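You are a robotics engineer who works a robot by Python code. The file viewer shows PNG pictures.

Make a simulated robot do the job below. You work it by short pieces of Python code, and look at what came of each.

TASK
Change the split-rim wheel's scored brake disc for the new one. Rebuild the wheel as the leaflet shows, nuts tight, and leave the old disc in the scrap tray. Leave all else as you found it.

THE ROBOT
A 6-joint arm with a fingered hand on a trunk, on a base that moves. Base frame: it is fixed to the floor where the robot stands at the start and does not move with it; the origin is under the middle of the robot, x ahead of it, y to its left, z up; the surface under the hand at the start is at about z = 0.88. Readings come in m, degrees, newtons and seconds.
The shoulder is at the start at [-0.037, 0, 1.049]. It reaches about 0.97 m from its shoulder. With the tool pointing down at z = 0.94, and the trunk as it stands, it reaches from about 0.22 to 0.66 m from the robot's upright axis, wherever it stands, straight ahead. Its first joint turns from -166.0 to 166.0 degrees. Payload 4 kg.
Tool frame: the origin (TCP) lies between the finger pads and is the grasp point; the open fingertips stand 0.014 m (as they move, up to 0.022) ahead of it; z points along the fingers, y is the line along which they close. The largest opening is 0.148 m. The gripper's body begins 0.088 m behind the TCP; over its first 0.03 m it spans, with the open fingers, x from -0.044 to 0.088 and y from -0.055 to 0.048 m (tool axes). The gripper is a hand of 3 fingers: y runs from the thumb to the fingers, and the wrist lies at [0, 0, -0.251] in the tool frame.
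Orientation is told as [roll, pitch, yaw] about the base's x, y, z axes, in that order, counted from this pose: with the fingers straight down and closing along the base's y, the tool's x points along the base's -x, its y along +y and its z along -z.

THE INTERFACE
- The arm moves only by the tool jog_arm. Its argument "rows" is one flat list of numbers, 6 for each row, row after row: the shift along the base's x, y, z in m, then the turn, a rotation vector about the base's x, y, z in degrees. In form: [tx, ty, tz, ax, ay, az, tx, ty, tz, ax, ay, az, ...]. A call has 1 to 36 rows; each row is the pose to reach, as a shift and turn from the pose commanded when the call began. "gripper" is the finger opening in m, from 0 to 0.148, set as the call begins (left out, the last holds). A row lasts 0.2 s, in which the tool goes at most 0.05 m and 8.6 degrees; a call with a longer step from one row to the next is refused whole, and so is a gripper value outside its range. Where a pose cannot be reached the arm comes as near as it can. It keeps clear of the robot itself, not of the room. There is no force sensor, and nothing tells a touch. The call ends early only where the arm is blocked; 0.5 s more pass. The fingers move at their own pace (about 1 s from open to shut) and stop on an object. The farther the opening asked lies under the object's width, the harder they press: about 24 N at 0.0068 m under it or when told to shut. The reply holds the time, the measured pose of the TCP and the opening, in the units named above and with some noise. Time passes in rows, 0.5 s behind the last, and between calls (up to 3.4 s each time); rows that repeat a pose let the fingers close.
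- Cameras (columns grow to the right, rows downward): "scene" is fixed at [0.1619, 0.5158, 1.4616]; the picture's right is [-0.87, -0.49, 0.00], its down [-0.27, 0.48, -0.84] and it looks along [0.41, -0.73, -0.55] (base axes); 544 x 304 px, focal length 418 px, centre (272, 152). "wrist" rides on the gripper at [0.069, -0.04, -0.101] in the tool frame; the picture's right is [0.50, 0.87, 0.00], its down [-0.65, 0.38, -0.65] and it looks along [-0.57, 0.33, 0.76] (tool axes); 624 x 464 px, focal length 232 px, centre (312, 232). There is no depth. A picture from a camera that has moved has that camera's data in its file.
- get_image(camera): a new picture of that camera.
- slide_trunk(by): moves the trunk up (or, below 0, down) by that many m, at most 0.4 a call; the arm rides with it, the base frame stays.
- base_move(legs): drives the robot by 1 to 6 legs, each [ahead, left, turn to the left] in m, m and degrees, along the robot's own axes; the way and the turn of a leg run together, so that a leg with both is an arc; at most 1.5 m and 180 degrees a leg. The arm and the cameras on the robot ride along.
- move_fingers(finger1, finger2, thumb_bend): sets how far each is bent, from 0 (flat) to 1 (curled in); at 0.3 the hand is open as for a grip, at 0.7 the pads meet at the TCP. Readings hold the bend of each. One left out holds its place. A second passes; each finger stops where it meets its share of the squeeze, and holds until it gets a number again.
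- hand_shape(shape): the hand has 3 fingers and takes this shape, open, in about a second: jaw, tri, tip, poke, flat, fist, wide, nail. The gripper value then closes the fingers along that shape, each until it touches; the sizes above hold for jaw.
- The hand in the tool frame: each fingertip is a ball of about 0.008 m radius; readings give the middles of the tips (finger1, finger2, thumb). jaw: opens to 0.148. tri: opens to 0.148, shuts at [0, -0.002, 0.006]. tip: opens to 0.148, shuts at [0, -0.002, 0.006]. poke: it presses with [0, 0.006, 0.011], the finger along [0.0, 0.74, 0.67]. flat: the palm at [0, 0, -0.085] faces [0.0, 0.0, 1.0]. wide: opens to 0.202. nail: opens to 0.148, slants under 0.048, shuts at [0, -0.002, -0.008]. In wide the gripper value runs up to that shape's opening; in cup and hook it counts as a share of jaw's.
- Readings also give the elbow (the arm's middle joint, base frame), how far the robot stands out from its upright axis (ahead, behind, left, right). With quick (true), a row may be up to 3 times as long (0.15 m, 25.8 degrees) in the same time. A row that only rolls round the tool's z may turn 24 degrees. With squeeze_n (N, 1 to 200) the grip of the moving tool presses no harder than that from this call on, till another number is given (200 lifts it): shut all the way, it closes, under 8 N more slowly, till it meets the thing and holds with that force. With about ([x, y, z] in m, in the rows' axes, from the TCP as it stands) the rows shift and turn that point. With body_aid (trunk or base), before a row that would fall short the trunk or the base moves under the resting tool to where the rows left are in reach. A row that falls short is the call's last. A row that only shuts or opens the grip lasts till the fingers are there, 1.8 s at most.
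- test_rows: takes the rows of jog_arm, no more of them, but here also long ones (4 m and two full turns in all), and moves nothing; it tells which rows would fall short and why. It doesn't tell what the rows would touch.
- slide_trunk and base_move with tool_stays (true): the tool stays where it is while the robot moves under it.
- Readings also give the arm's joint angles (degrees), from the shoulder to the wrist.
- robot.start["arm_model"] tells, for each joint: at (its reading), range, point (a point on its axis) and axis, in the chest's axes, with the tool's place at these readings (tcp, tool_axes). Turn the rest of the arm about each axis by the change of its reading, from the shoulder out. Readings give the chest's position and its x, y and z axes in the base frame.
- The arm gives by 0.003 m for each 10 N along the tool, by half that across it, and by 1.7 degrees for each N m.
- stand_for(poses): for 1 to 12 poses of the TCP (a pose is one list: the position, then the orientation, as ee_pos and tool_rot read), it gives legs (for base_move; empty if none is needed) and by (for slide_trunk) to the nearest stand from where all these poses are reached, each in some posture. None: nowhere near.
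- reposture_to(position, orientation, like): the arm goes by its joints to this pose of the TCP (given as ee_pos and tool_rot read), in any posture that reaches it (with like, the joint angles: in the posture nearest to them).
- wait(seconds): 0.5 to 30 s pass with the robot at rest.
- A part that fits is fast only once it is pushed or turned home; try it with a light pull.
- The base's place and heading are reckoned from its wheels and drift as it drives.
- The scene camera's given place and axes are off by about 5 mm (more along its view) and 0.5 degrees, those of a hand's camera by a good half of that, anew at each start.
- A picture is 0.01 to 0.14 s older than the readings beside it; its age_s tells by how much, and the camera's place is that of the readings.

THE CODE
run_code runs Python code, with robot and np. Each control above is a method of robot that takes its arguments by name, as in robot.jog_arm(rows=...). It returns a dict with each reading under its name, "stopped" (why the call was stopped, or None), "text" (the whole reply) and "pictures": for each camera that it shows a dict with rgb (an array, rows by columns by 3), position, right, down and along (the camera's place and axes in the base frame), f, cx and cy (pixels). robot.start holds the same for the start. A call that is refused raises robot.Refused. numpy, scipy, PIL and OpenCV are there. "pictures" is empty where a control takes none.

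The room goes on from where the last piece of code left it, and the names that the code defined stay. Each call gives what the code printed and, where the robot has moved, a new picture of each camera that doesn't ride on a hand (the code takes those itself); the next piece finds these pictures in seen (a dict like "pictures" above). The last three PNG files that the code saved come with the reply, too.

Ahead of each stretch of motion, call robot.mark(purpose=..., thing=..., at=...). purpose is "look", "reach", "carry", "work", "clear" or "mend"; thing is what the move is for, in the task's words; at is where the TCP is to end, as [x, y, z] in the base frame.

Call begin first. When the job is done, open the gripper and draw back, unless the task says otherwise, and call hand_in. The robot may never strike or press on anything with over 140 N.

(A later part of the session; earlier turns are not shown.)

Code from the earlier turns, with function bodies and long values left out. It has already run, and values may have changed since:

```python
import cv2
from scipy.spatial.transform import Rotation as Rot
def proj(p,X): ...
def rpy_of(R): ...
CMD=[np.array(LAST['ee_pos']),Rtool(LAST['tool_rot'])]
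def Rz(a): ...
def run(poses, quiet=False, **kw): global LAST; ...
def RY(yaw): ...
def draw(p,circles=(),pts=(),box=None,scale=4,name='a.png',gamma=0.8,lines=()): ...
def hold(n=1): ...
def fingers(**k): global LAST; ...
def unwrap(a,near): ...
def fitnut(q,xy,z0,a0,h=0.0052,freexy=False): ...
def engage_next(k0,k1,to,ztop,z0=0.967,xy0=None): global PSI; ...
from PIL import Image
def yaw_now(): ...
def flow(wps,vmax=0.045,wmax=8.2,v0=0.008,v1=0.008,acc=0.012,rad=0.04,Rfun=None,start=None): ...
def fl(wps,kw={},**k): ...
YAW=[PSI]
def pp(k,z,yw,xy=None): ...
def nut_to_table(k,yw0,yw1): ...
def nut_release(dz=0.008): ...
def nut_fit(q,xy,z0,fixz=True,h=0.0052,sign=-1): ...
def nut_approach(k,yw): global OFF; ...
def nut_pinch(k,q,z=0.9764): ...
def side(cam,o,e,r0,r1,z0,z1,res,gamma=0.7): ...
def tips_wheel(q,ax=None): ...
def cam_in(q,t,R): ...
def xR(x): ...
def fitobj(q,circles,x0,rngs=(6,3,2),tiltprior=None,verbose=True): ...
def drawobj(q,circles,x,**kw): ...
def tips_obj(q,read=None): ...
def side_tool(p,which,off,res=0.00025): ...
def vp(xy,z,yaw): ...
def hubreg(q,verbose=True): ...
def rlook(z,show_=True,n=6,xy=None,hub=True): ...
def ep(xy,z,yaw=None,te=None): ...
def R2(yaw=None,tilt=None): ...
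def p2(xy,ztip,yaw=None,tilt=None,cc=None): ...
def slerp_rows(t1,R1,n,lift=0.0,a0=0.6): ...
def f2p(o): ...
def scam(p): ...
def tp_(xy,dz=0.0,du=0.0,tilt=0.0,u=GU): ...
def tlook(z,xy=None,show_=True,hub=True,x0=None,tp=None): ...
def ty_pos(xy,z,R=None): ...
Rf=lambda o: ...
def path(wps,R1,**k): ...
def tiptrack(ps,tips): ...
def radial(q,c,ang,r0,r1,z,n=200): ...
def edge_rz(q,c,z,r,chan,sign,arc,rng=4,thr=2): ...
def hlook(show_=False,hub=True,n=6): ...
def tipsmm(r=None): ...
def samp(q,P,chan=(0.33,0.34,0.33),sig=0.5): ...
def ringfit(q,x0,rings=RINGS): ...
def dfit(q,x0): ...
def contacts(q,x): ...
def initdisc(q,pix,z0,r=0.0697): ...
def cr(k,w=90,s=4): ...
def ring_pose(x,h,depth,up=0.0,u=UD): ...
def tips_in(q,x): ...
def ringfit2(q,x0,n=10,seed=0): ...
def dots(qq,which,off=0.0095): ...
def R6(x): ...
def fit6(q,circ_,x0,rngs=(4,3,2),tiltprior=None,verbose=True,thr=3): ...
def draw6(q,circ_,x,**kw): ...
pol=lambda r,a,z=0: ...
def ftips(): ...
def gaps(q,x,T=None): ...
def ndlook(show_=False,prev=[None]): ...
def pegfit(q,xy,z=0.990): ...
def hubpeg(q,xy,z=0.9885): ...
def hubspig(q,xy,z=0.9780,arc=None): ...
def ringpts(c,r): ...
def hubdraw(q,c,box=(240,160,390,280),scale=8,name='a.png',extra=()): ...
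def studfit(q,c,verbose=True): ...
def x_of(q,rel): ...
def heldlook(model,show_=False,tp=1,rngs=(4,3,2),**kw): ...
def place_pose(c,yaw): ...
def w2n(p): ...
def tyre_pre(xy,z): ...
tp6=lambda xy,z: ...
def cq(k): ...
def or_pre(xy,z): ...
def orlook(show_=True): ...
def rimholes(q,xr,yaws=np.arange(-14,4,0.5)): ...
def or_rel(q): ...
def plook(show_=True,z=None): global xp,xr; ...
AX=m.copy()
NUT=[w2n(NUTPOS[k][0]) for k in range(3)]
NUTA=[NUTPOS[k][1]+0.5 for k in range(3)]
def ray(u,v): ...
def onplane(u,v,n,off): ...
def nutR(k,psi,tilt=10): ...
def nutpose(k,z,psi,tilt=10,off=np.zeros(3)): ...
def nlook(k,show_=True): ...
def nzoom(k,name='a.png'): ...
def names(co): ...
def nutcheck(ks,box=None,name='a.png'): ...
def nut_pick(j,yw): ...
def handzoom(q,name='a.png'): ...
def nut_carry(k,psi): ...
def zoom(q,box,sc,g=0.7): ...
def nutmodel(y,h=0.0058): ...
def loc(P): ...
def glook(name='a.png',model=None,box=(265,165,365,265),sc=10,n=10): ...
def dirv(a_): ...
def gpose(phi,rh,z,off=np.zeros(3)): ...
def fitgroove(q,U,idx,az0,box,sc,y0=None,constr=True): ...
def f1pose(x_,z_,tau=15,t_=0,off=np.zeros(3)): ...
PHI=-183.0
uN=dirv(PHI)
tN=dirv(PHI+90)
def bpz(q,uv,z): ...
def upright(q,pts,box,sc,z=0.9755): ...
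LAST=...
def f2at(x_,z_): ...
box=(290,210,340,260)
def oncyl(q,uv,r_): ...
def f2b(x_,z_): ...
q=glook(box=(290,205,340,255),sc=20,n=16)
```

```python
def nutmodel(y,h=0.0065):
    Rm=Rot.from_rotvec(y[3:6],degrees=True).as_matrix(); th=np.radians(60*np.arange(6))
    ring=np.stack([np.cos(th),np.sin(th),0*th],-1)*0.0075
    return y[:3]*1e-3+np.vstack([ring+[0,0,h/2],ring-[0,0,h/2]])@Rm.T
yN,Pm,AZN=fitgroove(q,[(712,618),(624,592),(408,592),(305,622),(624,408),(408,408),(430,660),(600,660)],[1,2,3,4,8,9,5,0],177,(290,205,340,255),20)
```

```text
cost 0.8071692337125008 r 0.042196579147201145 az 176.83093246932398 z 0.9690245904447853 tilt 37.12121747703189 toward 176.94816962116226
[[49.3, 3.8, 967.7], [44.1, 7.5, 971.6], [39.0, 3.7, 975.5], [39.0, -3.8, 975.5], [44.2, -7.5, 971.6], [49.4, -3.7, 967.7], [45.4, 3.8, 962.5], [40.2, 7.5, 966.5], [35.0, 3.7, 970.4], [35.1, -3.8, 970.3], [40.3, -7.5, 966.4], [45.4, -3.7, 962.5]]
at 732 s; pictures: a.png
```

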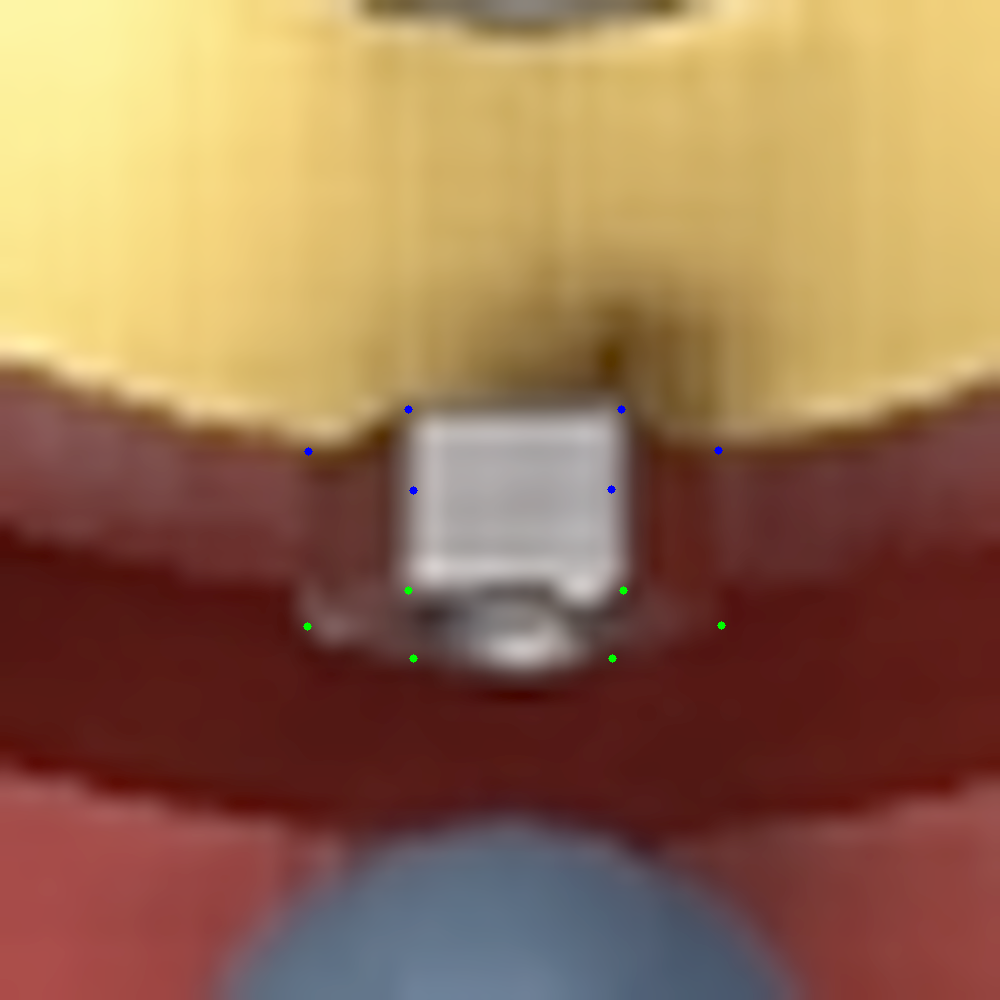

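```python
def f2b(x_,z_,t_=0): 
    p_,R_=f2at(x_-1.2,z_+0.5); return p_+t_*1e-3*tN,R_
r=run([f2b(45.5,987),f2b(44.6,983.5),f2b(43.3,981.8),f2b(41.5,980.8),f2b(39.5,980.3),f2b(37.5,980.2),f2b(35.5,980.2)],quiet=True); print(tipsmm(),LAST['bend'])
q=glook(box=(285,205,345,265),sc=16,n=10,model=Pm)
```

```text
err mm [ 0.7 -1.5  0.4] deg [-0.   0.5 -0.2] w 0.0437
[[28.6, 17.2, -6.4], [-22.0, 11.5, 4.3], [-0.4, -34.0, -6.0]] [0.59, 0.61, 0.43]
reg shift mm [-0.08  0.13 -0.38] tcp [ 0.5145 -0.2491  0.986 ] n 71 res 0.17
  tips local [[-15.9, 30.5, 992.4], [25.0, 0.1, 981.9], [-16.6, -28.3, 991.9]] cmd-true [0.  1.9 0.1] hand [  0.2   1.2 986. ]
at 734 s; pictures: scene, a.png
```

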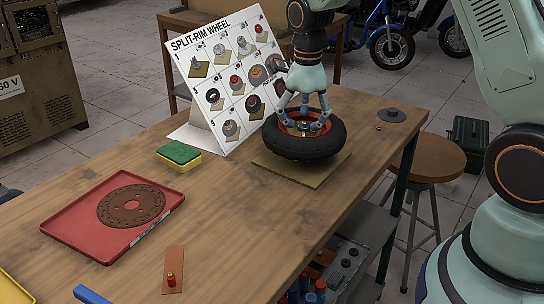

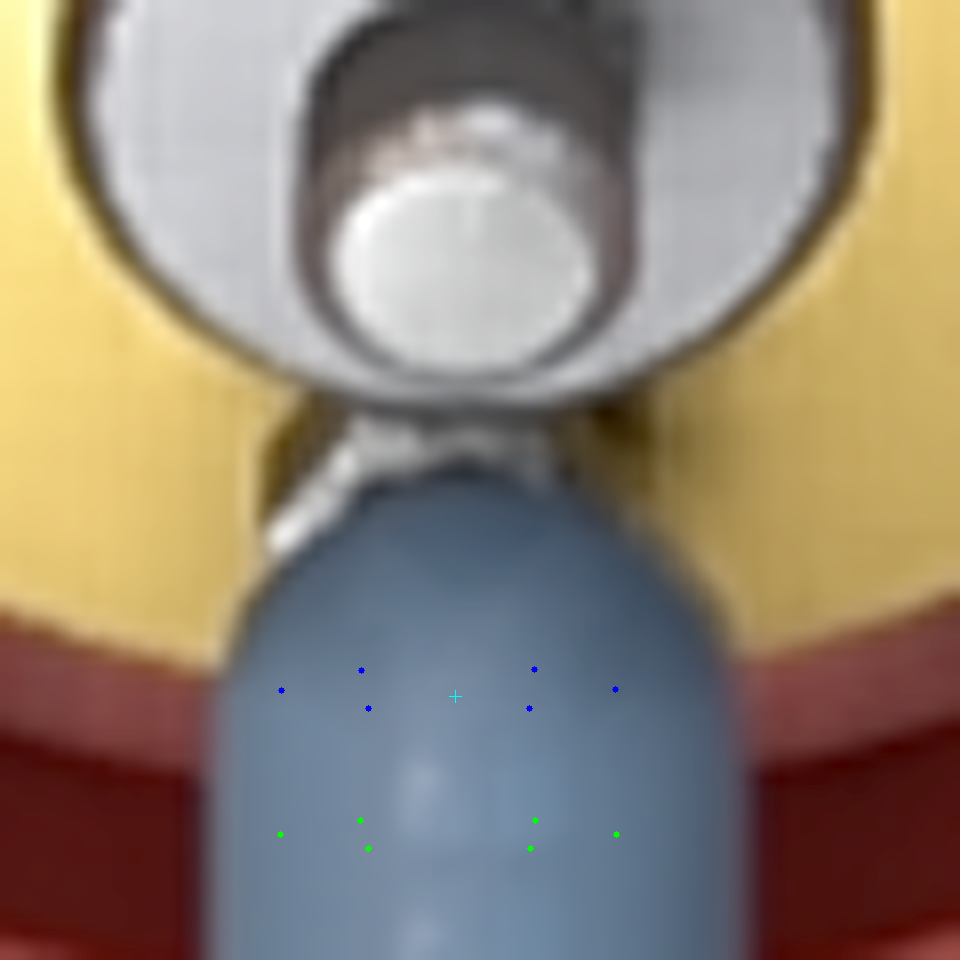

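```python
q=glook(box=(285,205,345,265),sc=16,n=4,name='b.png')
p0=CMD[0].copy(); R=CMD[1].copy()
r=run([(p0+[0,0,0.006],R),(p0+[0,0,0.012]+0.004*uN,R),(p0+[0,0,0.016]+0.016*uN,R)],quiet=True); print(tipsmm(),LAST['bend'])
q=glook(box=(280,170,350,240),sc=14,n=12)
```

```text
reg shift mm [ 0.18  0.05 -0.51] tcp [ 0.5148 -0.2491  0.9862] n 72 res 0.17
  tips local [[-16.3, 30.5, 992.6], [24.7, 0.1, 982.1], [-16.9, -28.4, 992.1]] cmd-true [-0.3  1.9 -0.1] hand [ -0.2   1.2 986.2]
   err mm [ 1.3 -0.6  1.9] deg [ 0.1  0.1 -0.2] w 0.0439
[[28.6, 17.2, -6.4], [-32.1, 17.9, 5.7], [-0.4, -34.0, -6.0]] [0.59, 0.55, 0.43]
reg shift mm [ 0.1   0.17 -0.29] tcp [ 0.4996 -0.2473  1.0035] n 72 res 0.13
  tips local [[-1.0, 29.5, 1009.9], [51.8, -0.4, 997.9], [-1.7, -29.3, 1009.5]] cmd-true [-1.1  1.  -1.4] hand [  15.1    0.3 1003.5]
at 736 s; pictures: scene, b.png, a.png
```

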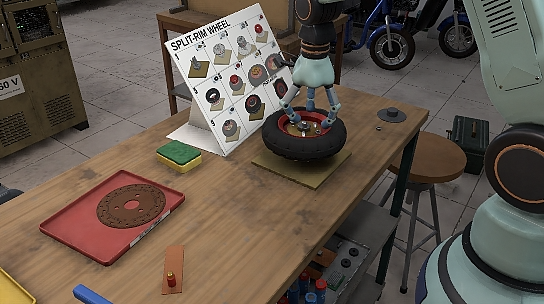

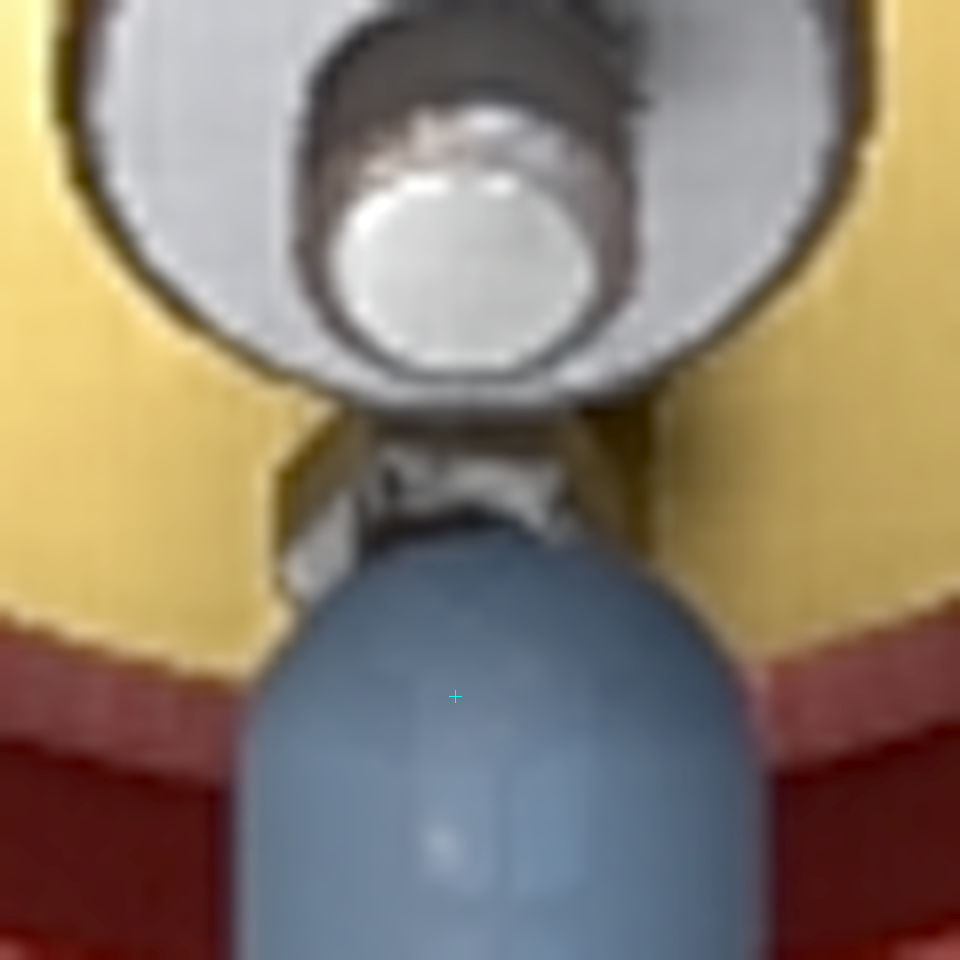

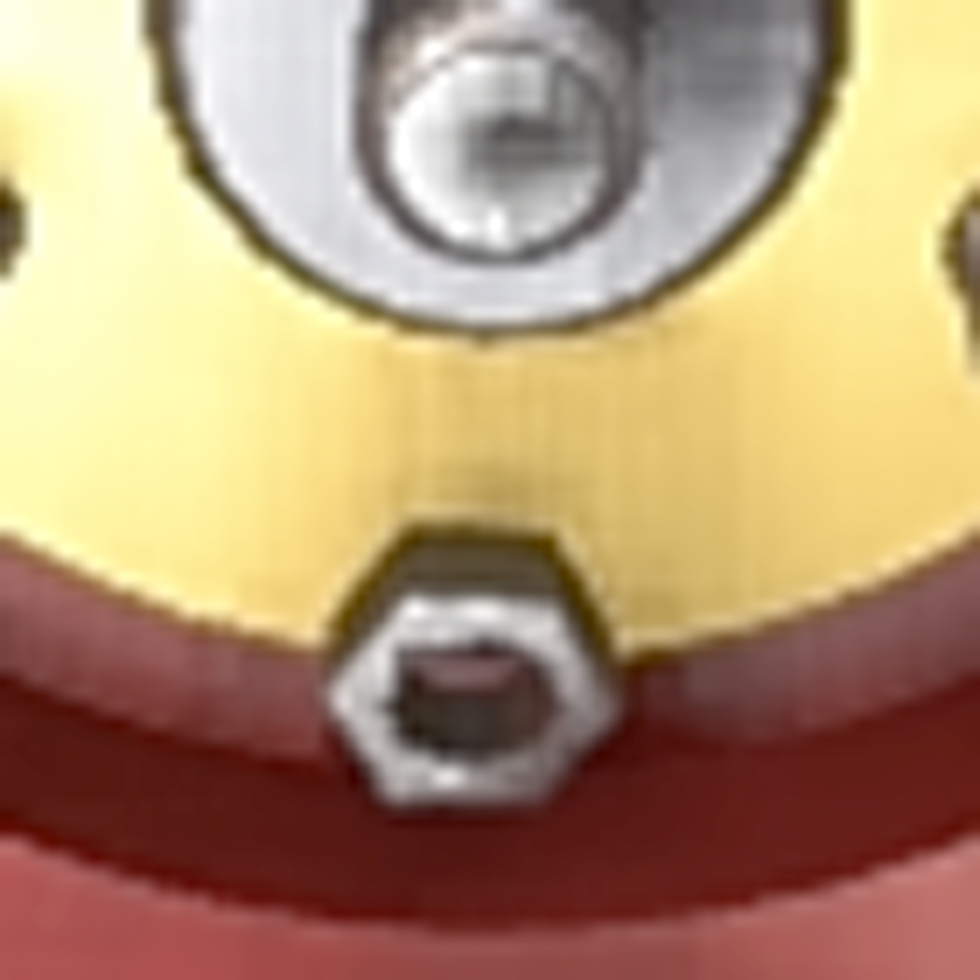

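```python
xy,a_,y_=nut_fit(q,AX+0.0385*uN[:2],0.9737); print(np.round(loc(np.r_[xy,0.9737])[0],1),'corner rel',(a_-PHI)%60)
upright(q,[(402,528),(552,535)],(280,170),14,0.9674); upright(q,[(330,700),(620,705),(402,597),(555,600),(390,808),(545,806)],(280,170),14,0.9737)
```

```text
nut xy [ 0.4774 -0.2452] z 0.9737 corner 23.9 af 12.6 38 0.07
[ 37.4  -0.7 973.7] corner rel 26.906994754521776
[ 31.2  -4.1 967.4]
[ 31.6   3.4 967.4]
[ 37.3  -7.7 973.7]
[ 37.6   6.8 973.7]
[ 30.9  -4.1 973.7]
[ 31.1   3.4 973.7]
[ 44.3  -4.8 973.7]
[ 44.2   3.2 973.7]
at 736 s; pictures: none, as the robot has not moved
```

```python
NXY=xy.copy()
def npose(c,phi,zb,rho,off=np.zeros(3)):
    """two-finger pinch centred on c (xy), the free finger toward phi"""
    return np.r_[np.array(c)[:2]+0.5*rho*dirv(phi)[:2],zb+0.006]+off,RY(phi-30)
robot.mark(purpose='mend',thing='nut',at=[float(v) for v in npose(NXY,PHI-3,0.9765,0.018)[0]])
r=fingers(finger1=0.62,thumb_bend=0.62,finger2=0.28)
offg=np.array([-0.0004,0.0008,-0.0004])
p0=CMD[0].copy(); t,R=npose(NXY,PHI-3,0.988,0.018,offg)
r=run([(p0+(t-p0)*[0.3,0.3,0],RY(PHI-31)),(p0+(t-p0)*[0.7,0.7,0.1],RY(PHI-32)),(p0+(t-p0)*[1,1,0.5],R),(t,R)],quiet=True); print(tipsmm(),LAST['bend'])
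if LAST['bend'][1]>0.31: r=fingers(finger2=0.28)
r=run([npose(NXY,PHI-3,z_,0.018,offg) for z_ in (0.983,0.979,0.9768)],quiet=True)
q=glook(box=(270,160,370,260),sc=10,n=8)
```

```text
fingers None [0.64, 0.35, 0.62] [[18.1, 10.3, 4.4], [-64.9, 36.2, 7.2], [-0.2, -22.6, 6.0]] [0.5003, -0.2474, 1.0027]
   err mm [0.7 0.7 0.2] deg [0.  0.  0.2] w 0.0244
[[19.0, 11.9, 5.2], [-73.2, 42.5, 5.0], [-0.2, -22.6, 6.0]] [0.62, 0.28, 0.62]
   err mm [1.4 0.  0.6] deg [ 0.1 -0.1  0.2] w 0.0238
reg shift mm [-0.09  0.09 -0.06] tcp [ 0.4691 -0.2439  0.9827] n 51 res 0.09
  tips local [[36.3, 18.7, 977.5], [130.3, -5.6, 977.7], [33.8, -20.4, 976.4]] cmd-true [-1.1  0.5 -0.3] hand [ 45.8  -1.6 982.7]
at 739 s; pictures: scene, a.png
```

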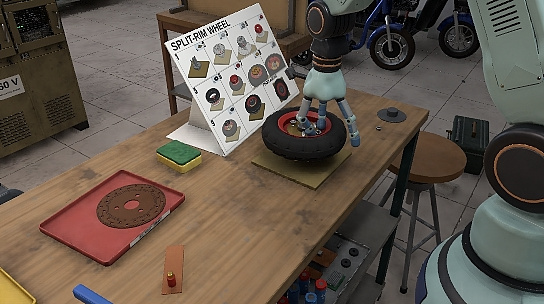

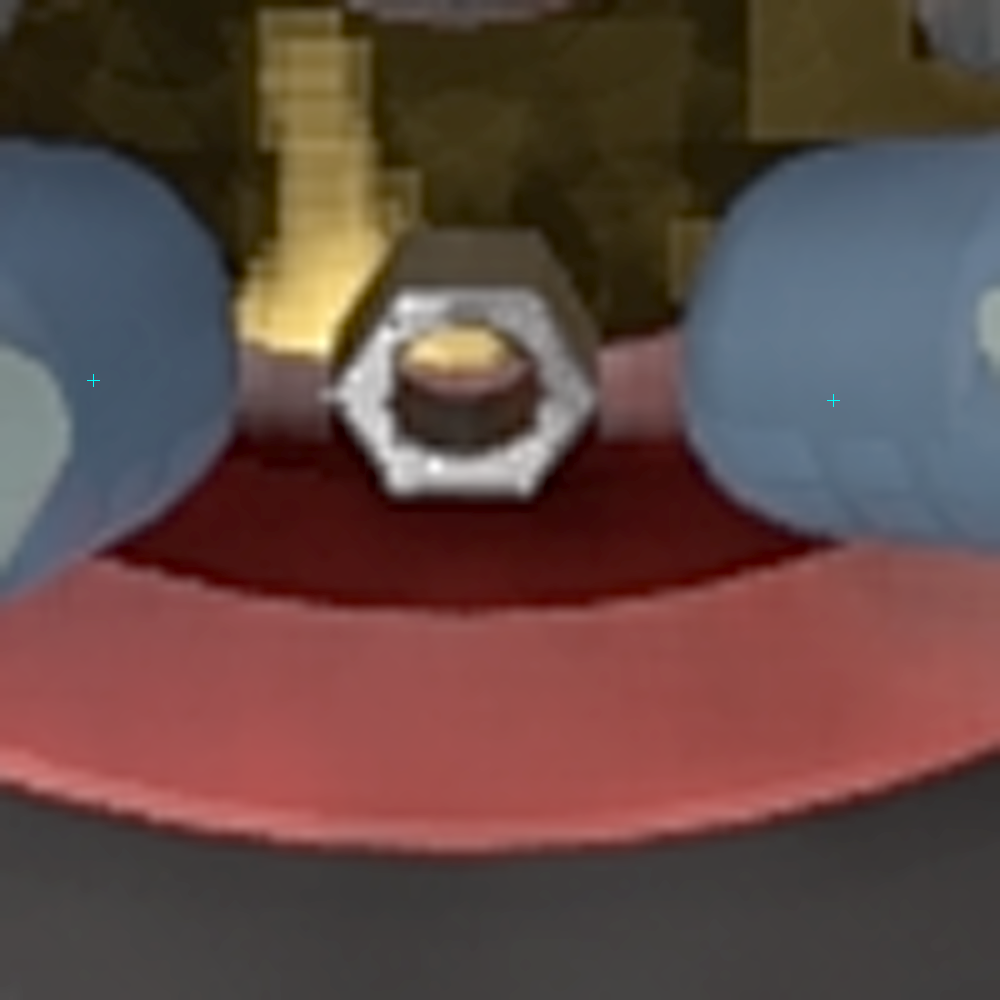

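```python
r=run([(CMD[0]+0.0012*uN+[0,0,-0.0003],CMD[1])],quiet=True)
r=fingers(finger1=0.664,thumb_bend=0.664)
q=glook(box=(280,170,350,240),sc=14,n=8)
```

```text
err mm [ 0.3 -0.2  0.7] deg [0.  0.  0.2] w 0.0255
  fingers None [0.68, 0.28, 0.63] [[10.9, 5.1, 6.9], [-73.2, 42.5, 5.0], [0.2, -20.0, 5.8]] [0.4672, -0.2449, 0.9831]
reg shift mm [ 0.35  0.65 -0.33] tcp [ 0.4677 -0.2448  0.9827] n 52 res 0.12
  tips local [[40.7, 9.6, 975.8], [131.7, -4.5, 977.6], [36.1, -17.2, 976.9]] cmd-true [-0.9  1.4 -0.6] hand [ 47.1  -0.6 982.7]
at 741 s; pictures: scene, a.png
```

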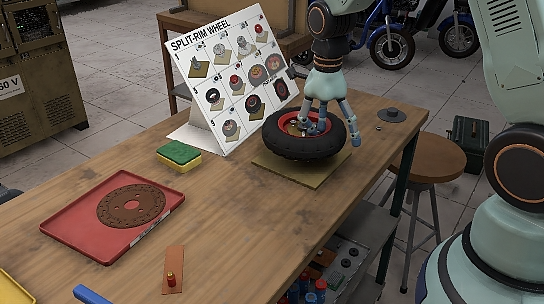

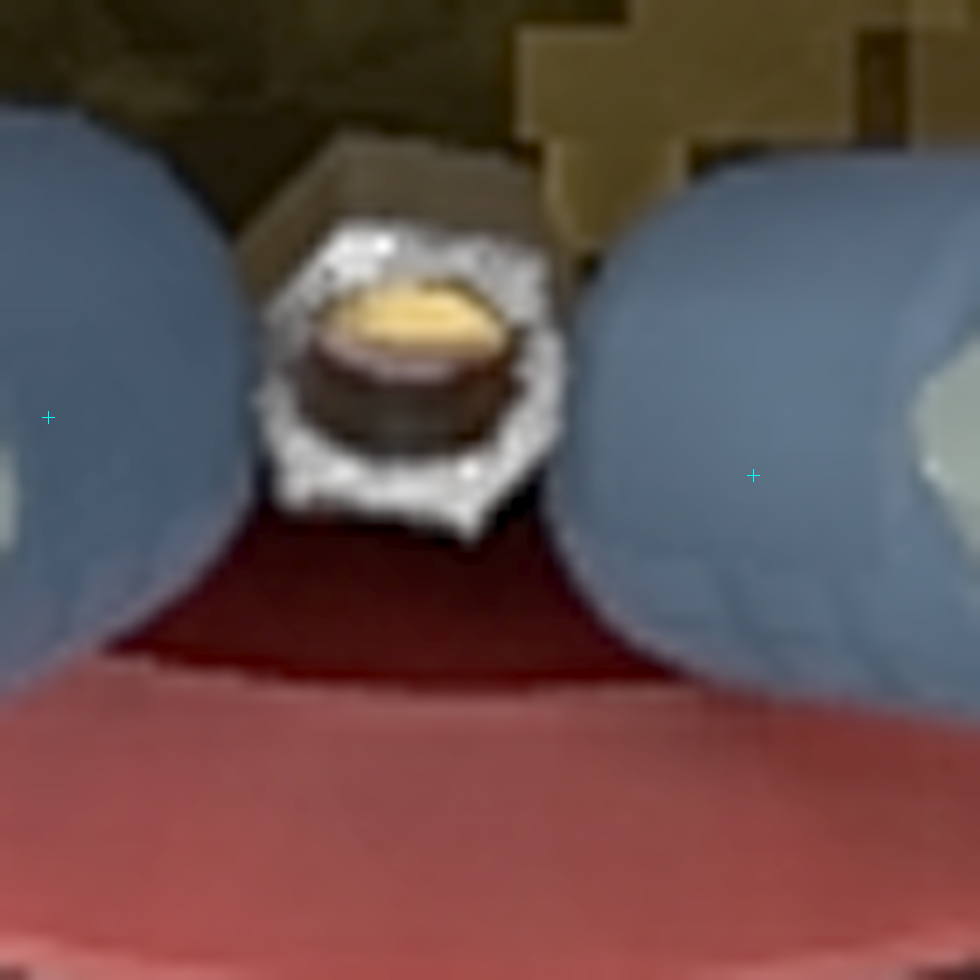

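```python
cN=AX+0.0377*uN[:2]-0.0038*tN[:2]
p0=CMD[0].copy(); R0_=CMD[1].copy()
def about(c,dang,d):
    Rr=Rz(dang); c3=np.r_[c,p0[2]]; return c3+Rr@(p0-c3)+d,Rr@R0_
d=-0.0045*uN+0.0025*tN
r=run([about(cN,-3,0.3*d),about(cN,-8,0.7*d),about(cN,-13,d)],quiet=True); print(tipsmm())
q=glook(box=(280,170,350,240),sc=14,n=8,name='b.png')
r=run([about(cN,-13,d+[0,0,0.0015]),about(cN,-13,d+[0,0,0.004])],quiet=True); print(tipsmm())
q=glook(box=(280,170,350,240),sc=14,n=8)
```

```text
err mm [-0.1 -1.1  1.3] deg [-0.2 -0.3 -0.2] w 0.0093
[[11.7, 4.5, 7.0], [-73.2, 42.5, 5.0], [0.4, -14.8, 3.5]]
reg shift mm [ 0.04  0.4  -0.43] tcp [ 0.4707 -0.2446  0.9831] n 52 res 0.1
  tips local [[39.3, 10.7, 976.2], [125.5, -24.3, 977.7], [33.2, -10.9, 979.7]] cmd-true [ 0.5  0.9 -1. ] hand [ 44.1  -0.9 983.1]
   err mm [ 0.1 -0.4  1.5] deg [-0.1 -0.3 -0.1] w 0.0121
[[13.8, 7.3, 5.4], [-73.2, 42.5, 5.0], [0.2, -15.1, 6.0]]
reg shift mm [-0.04  0.44 -0.53] tcp [ 0.4708 -0.2439  0.9865] n 51 res 0.11
  tips local [[39.7, 13.4, 981.2], [125.4, -24.8, 981.1], [33.0, -11.9, 980.6]] cmd-true [ 0.3  0.2 -0.4] hand [ 44.   -1.6 986.5]
at 743 s; pictures: scene, b.png, a.png
```

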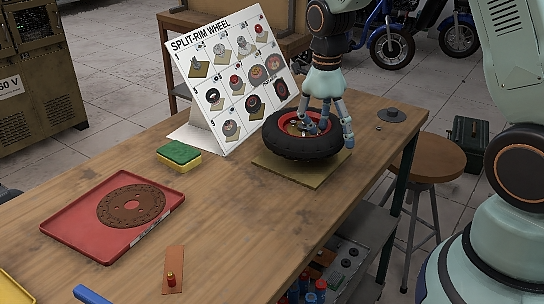

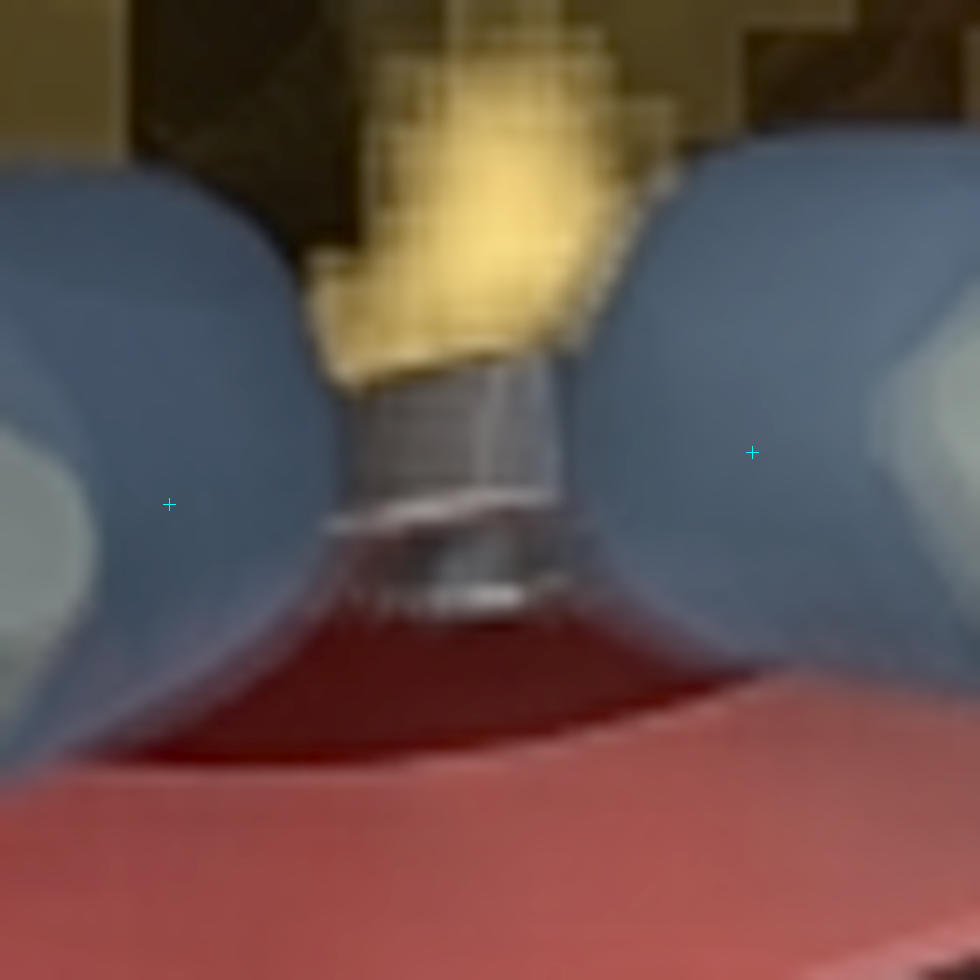

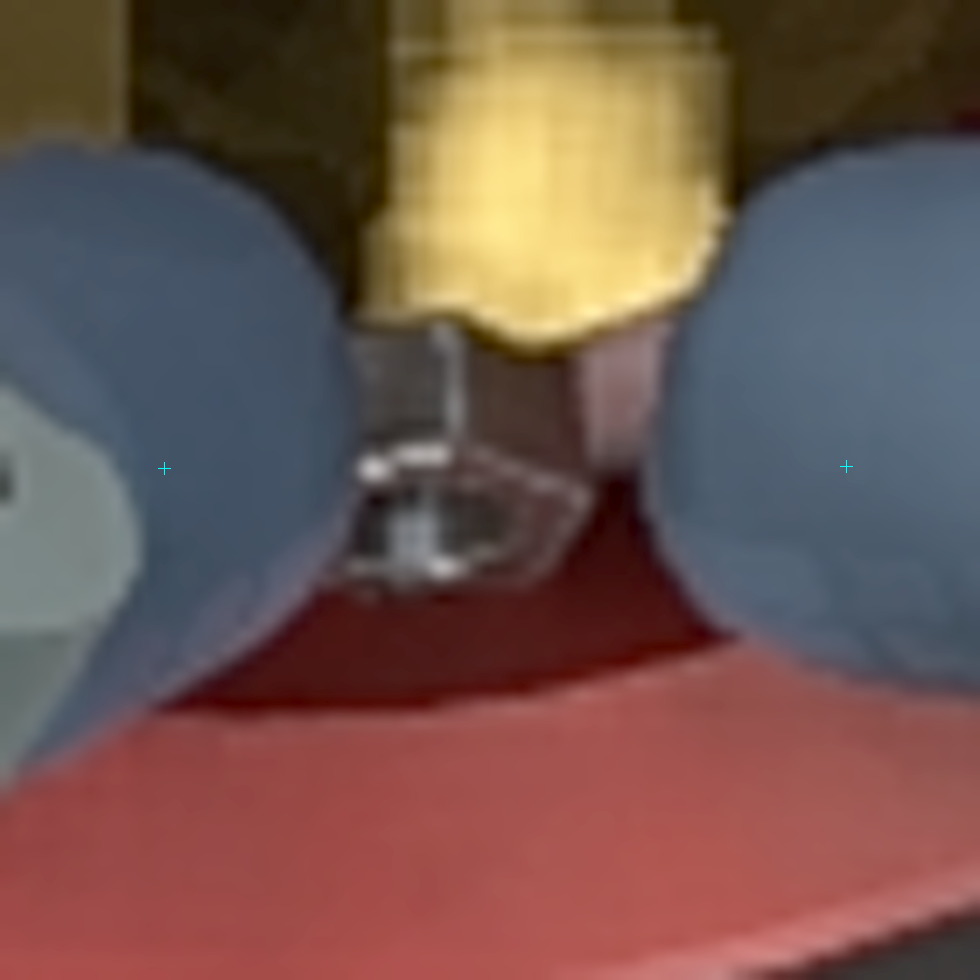

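```python
robot.mark(purpose='reach',thing='nut',at=[float(NUT[2][0]),float(NUT[2][1]),0.893])
YAW[0]=unwrap(rpy_of(CMD[1])[2],-229); print(YAW)
p0=CMD[0].copy()
r=fl([(p0+[0,0,0.015],YAW[0],0.02),(p0+[-0.01,-0.03,0.04],YAW[0]+5)],v0=0.008,v1=0.02,rad=0.015)
r=robot.hand_shape(shape='tip'); LAST=r; print(r['stopped'],r['shape'],r['bend'],tipsmm())
yw=NUTA[2]-180
r=fl([(np.r_[NUT[2]+[0.01,0.025],1.02],yw-4),(np.r_[NUT[2],0.97],yw),(np.r_[NUT[2],0.915],yw,0.03)],kw=dict(gripper=0.022),v0=0.02,v1=0.008,rad=0.05)
print(tipsmm())
q=hlook(hub=False); xy,a_,y_=nut_fit(q,NUT[2],0.886); dp=CMD[0]-q['tcp']
print('in hand',np.round(q['R'].T@(np.r_[xy,0.886]-q['tcp'])*1000,1),np.round(dp*1000,1))
draw(q,scale=5,box=(200,120,430,300),name='a.png',pts=[q['tcp']+q['R']@np.array(t) for t in LAST['fingertips']]+[np.r_[xy,0.886]]);
```

```text
[np.float64(-229.0)]
   err mm [0.1 0.8 1.9] deg [ 0.  -0.1 -0.1] w 0.0118
   rows 3 t 744.2 pos [0.4613, -0.2729, 1.028] rot [-0.1, 0.1, 135.9] bend [0.66, 0.28, 0.66] q7 102.4
None tip [0.31, 0.3, 0.32] [[69.2, 40.5, 7.5], [-70.9, 41.2, 5.9], [0.6, -79.7, 6.7]]
   err mm [-1.2  2.3  0.7] deg [ 0.1 -0.4 -0.1] w 0.0235
   rows 10 t 747.6 pos [0.4006, -0.4884, 0.9157] rot [-0.1, 0.4, -177.8] bend [0.67, 0.68, 0.63] q7 30.4
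[[12.0, 6.6, 3.8], [-12.7, 6.7, 3.2], [0.2, -17.5, 3.8]]
  nut xy [ 0.4022 -0.491 ] z 0.8860 corner 2.9 af 12.8 39 0.12
in hand [ 1.3  1.8 29.7] [ 1.1 -1.4 -0.7]
at 748 s; pictures: scene, a.png
```

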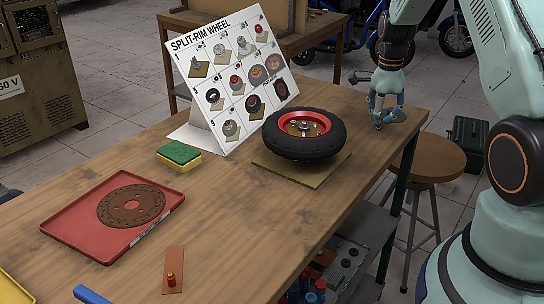

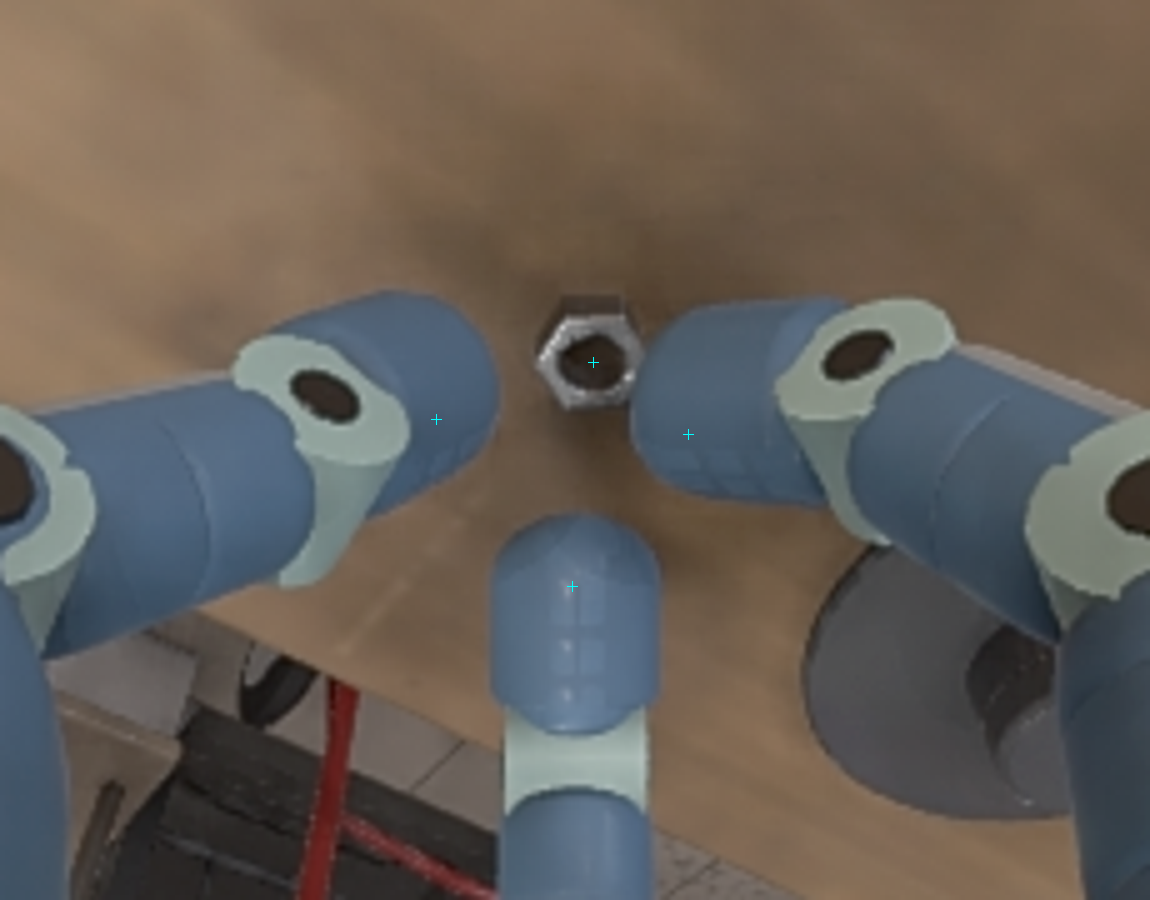

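```python
yw=a_-180; t=xy+dp[:2]*0.6
r=run([(np.r_[t,z_],RY(yw)) for z_ in (0.908,0.903)],quiet=True); YAW[0]=yw; print(tipsmm(),LAST['gripper_width'],LAST['bend'])
def tablook(name='a.png',box=(270,160,360,250),sc=11,z=0.886):
    global xy
    q=hlook(hub=False,n=8)
    try:
        xy_,a2,y_=nut_fit(q,xy,z); print('  in hand',np.round(q['R'].T@(np.r_[xy_,z]-q['tcp'])*1000,1))
    except Exception as e: print('nofit')
    print('  tcp',np.round(q['tcp'],4),'cmd-prior',np.round((CMD[0]-q['tcp'])*1000,1),tipsmm(),LAST['gripper_width'])
    im=zoom(q,box,sc)
    for u in (proj(q,np.array([q['tcp']+q['R']@np.array(t_) for t_ in LAST['fingertips']]))-box[:2])*sc: cv2.drawMarker(im,tuple(np.round(u).astype(int)),(0,255,255),cv2.MARKER_CROSS,12)
    Image.fromarray(im).save(name); return q
q=tablook()
```

```text
err mm [-1.3  0.4  1. ] deg [ 0.  -0.2 -0.2] w 0.022
[[16.5, 9.0, 7.0], [-16.0, 9.3, 5.7], [-0.1, -18.3, 5.4]] 0.022 [0.65, 0.64, 0.64]
  nut xy [ 0.4021 -0.4919] z 0.8860 corner 1.3 af 13.1 47 0.11
  in hand [-0.2  0.1 17.6]
  tcp [ 0.4022 -0.4918  0.9036] cmd-prior [ 0.7 -0.  -0.6] [[16.5, 9.0, 7.0], [-16.0, 9.3, 5.7], [-0.1, -18.3, 5.4]] 0.022
at 748 s; pictures: scene, a.png
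```

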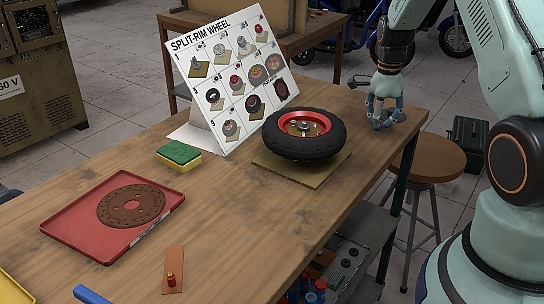

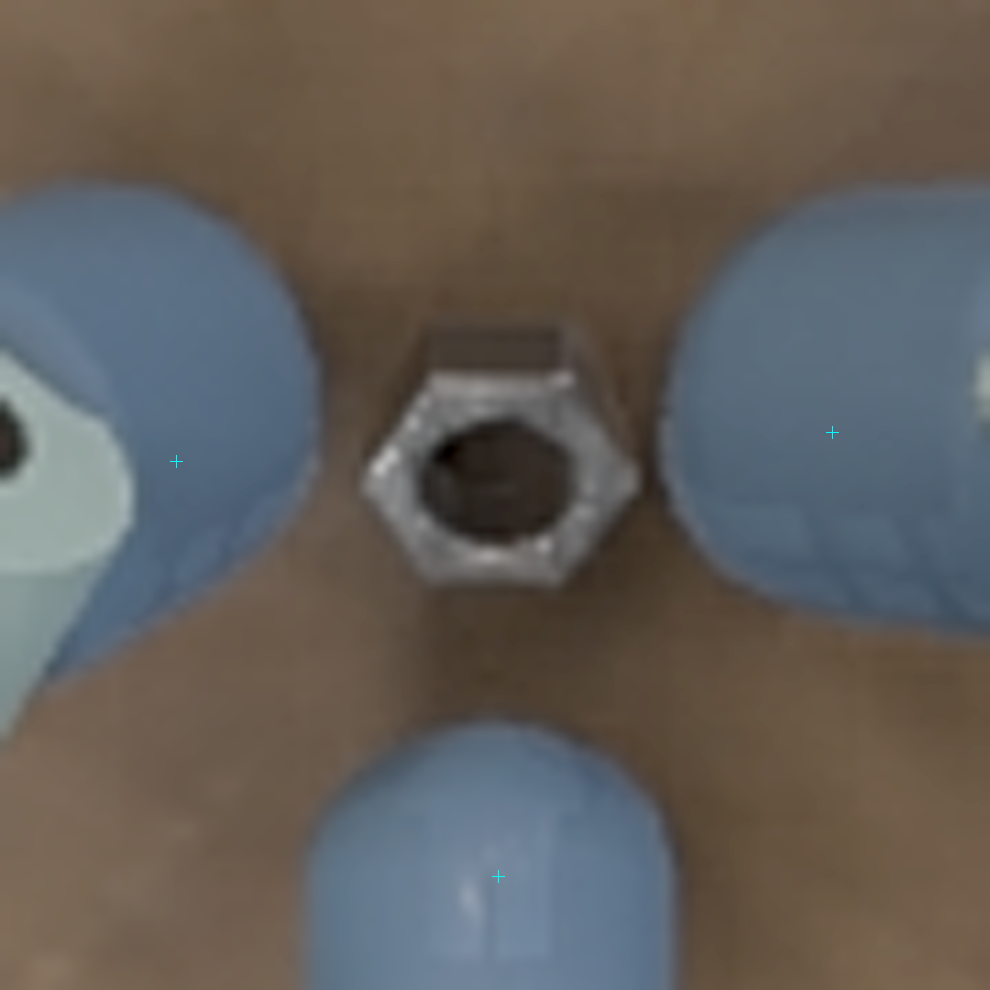

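```python
p0=CMD[0].copy(); R=CMD[1].copy()
r=run([(p0+[0,0,-0.006],R),(p0+[0,0,-0.010],R),(p0+[0,0,-0.0122],R)],quiet=True)
q=tablook('b.png')
r=run(hold(1),quiet=True,gripper=0.008,squeeze_n=10)
q=tablook()
```

```text
err mm [0.4 0.6 5.7] deg [ 0.2 -0.2  0.2] w 0.0227
  nut xy [ 0.402  -0.4915] z 0.8860 corner 0.8 af 13.2 49 0.12
  in hand [-1.1 -0.3  9.7]
  tcp [ 0.403  -0.4918  0.8957] cmd-prior [-0.1 -0.1 -4.9] [[16.5, 9.0, 7.0], [-16.0, 9.3, 5.7], [-0.1, -18.3, 5.4]] 0.0227
   err mm [0.7 1.  5.6] deg [ 0.3 -0.2  0.1] w 0.0123
  nut xy [ 0.4035 -0.4903] z 0.8860 corner 1.3 af 12.7 27 0.12
  in hand [ 0.2 -1.   9.6]
  tcp [ 0.4033 -0.4914  0.8956] cmd-prior [-0.4 -0.4 -4.8] [[11.6, 5.6, 5.8], [-11.3, 6.7, 6.2], [-0.4, -13.9, 6.1]] 0.0123
at 750 s; pictures: scene, b.png, a.png
```

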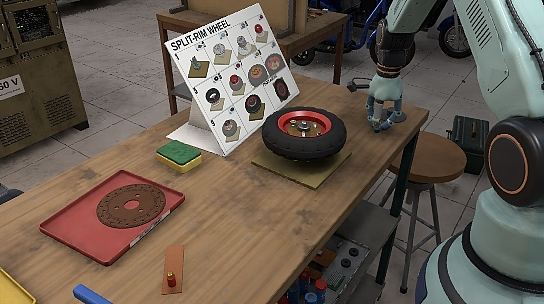

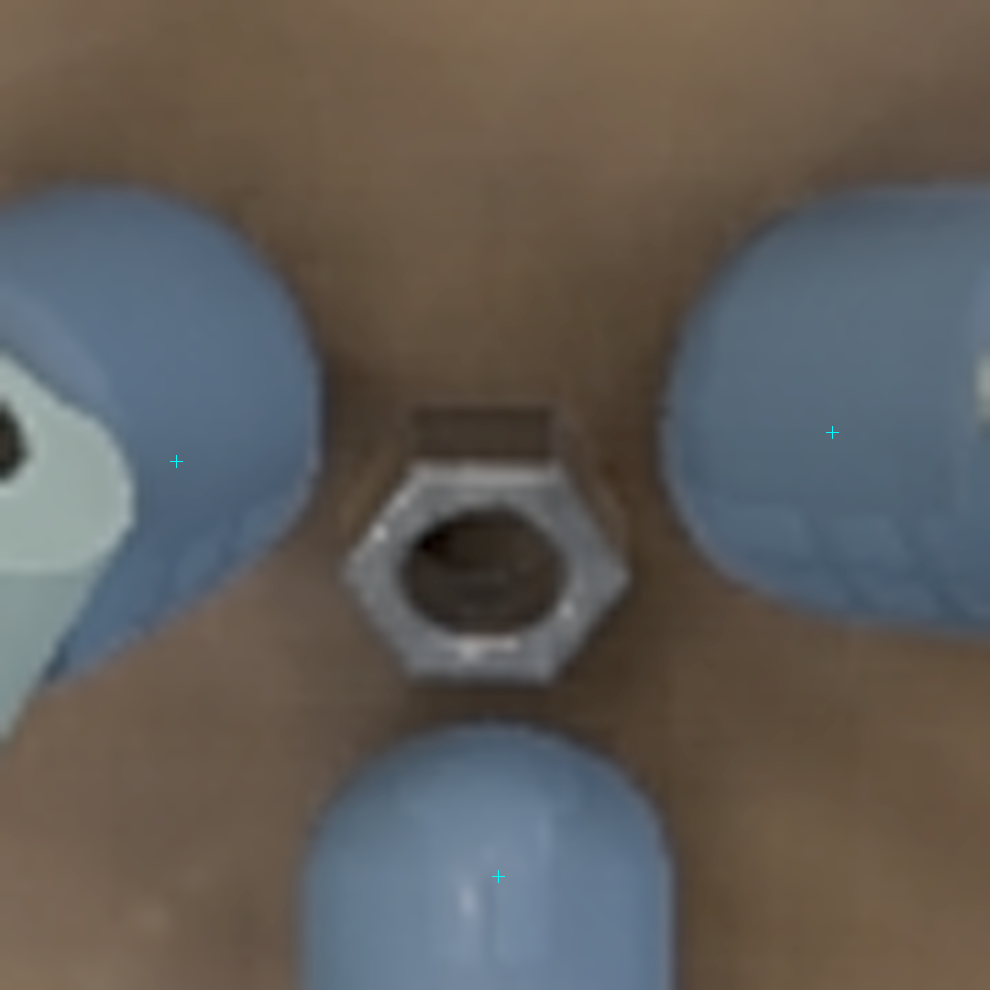

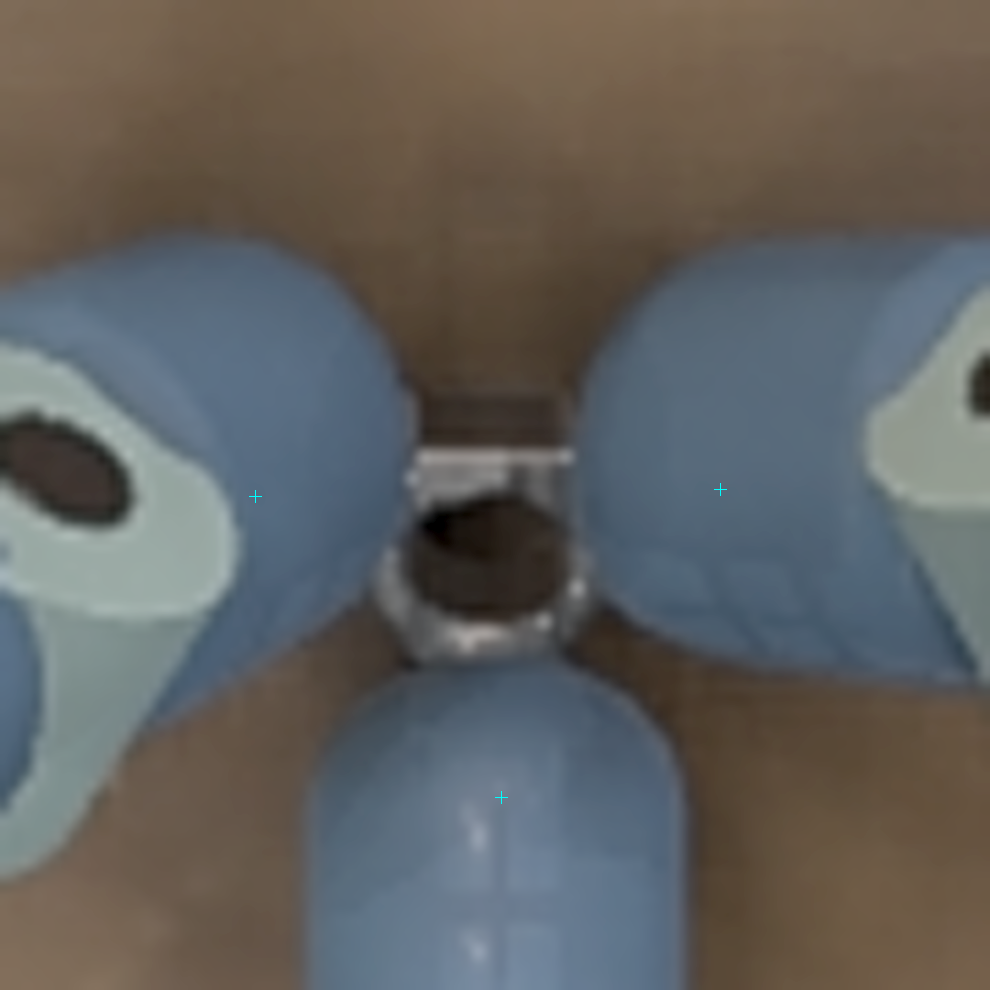

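```python
p0=CMD[0].copy(); R=CMD[1].copy()
r=run([(p0+[0,0,0.005],R),(p0+[0,0,0.008],R),(p0+[0,0,0.013],R)],quiet=True)
q=tablook()
```

```text
err mm [-0.7 -0.7 -0.5] deg [ 0.1 -0.2  0.2] w 0.0096
  nut xy [ 0.4022 -0.4896] z 0.8860 corner 2.8 af 14.2 11 0.04
  in hand [ 0.4 -3.4 17.8]
  tcp [ 0.4019 -0.493   0.9038] cmd-prior [1.  1.2 0. ] [[9.1, 5.1, 5.9], [-9.2, 4.2, 4.3], [0.0, -11.8, 4.1]] 0.0096
at 751 s; pictures: scene, a.png
```

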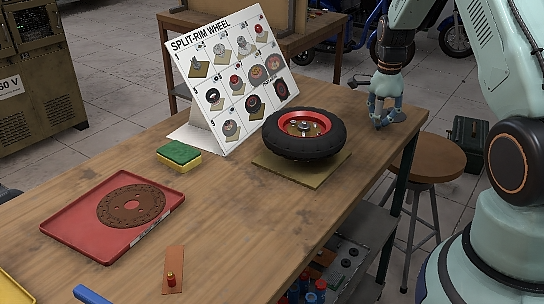

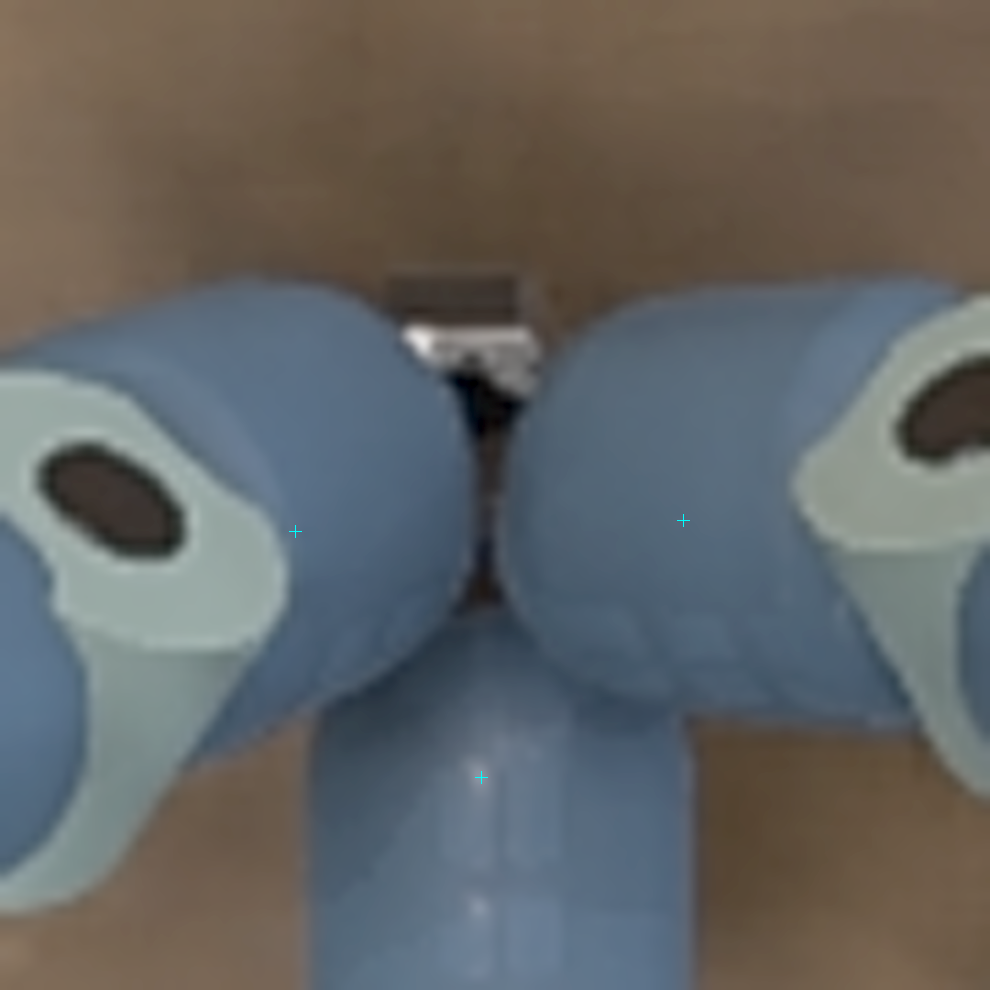

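```python
p0=CMD[0].copy(); R=CMD[1].copy()
r=run([(p0+[0,0,-0.002],R),(p0+[0,0,-0.003],R)],quiet=True,gripper=0.021,squeeze_n=200)
q=hlook(hub=False); xy,a_,y_=nut_fit(q,xy,0.886); v=q['R'].T@(np.r_[xy,0.886]-q['tcp']); print(np.round(v*1000,1),tipsmm())
sh=xy-q['tcp'][:2]; R=RY(a_-180 if a_<30 else a_-240)
r=run([(CMD[0]+np.r_[sh,-(v[2]-0.0097)*0.6],R),(CMD[0]+np.r_[sh,-(v[2]-0.0097)-0.0006],R)],quiet=True)
q=tablook('b.png')
r=run(hold(1),quiet=True,gripper=0.0,squeeze_n=2.5); print(r['time_s'])
q=tablook()
```

```text
err mm [-1.4 -0.4  0.5] deg [ 0.1 -0.2  0.2] w 0.0207
  nut xy [ 0.4033 -0.4907] z 0.8860 corner 2.6 af 13.0 46 0.16
[ 1.2 -2.3 14.9] [[14.7, 9.6, 5.8], [-16.2, 8.6, 5.7], [0.5, -19.2, 6.2]]
   err mm [-1.4 -0.8  0.4] deg [ 0.  -0.2 -0. ] w 0.0208
  nut xy [ 0.4028 -0.4904] z 0.8860 corner 2.9 af 13.1 49 0.16
  in hand [ 0.6 -0.2  9. ]
  tcp [ 0.4022 -0.4906  0.895 ] cmd-prior [ 1.8  1.2 -0. ] [[14.7, 9.6, 5.8], [-16.2, 8.6, 5.7], [0.5, -19.2, 6.2]] 0.0208
   err mm [-0.5 -0.3  1.6] deg [ 0.  -0.2 -0. ] w 0.0058
753.3
  nut xy [ 0.4029 -0.4899] z 0.8860 corner 2.3 af 12.6 18 0.05
  in hand [-0.4 -0.5 10.8]
  tcp [ 0.4032 -0.4904  0.8968] cmd-prior [ 0.7  0.9 -1.9] [[11.2, 6.6, 6.9], [-12.2, 6.7, 7.0], [0.4, -11.5, 7.0]] 0.0058
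at 753 s; pictures: scene, b.png, a.png
```

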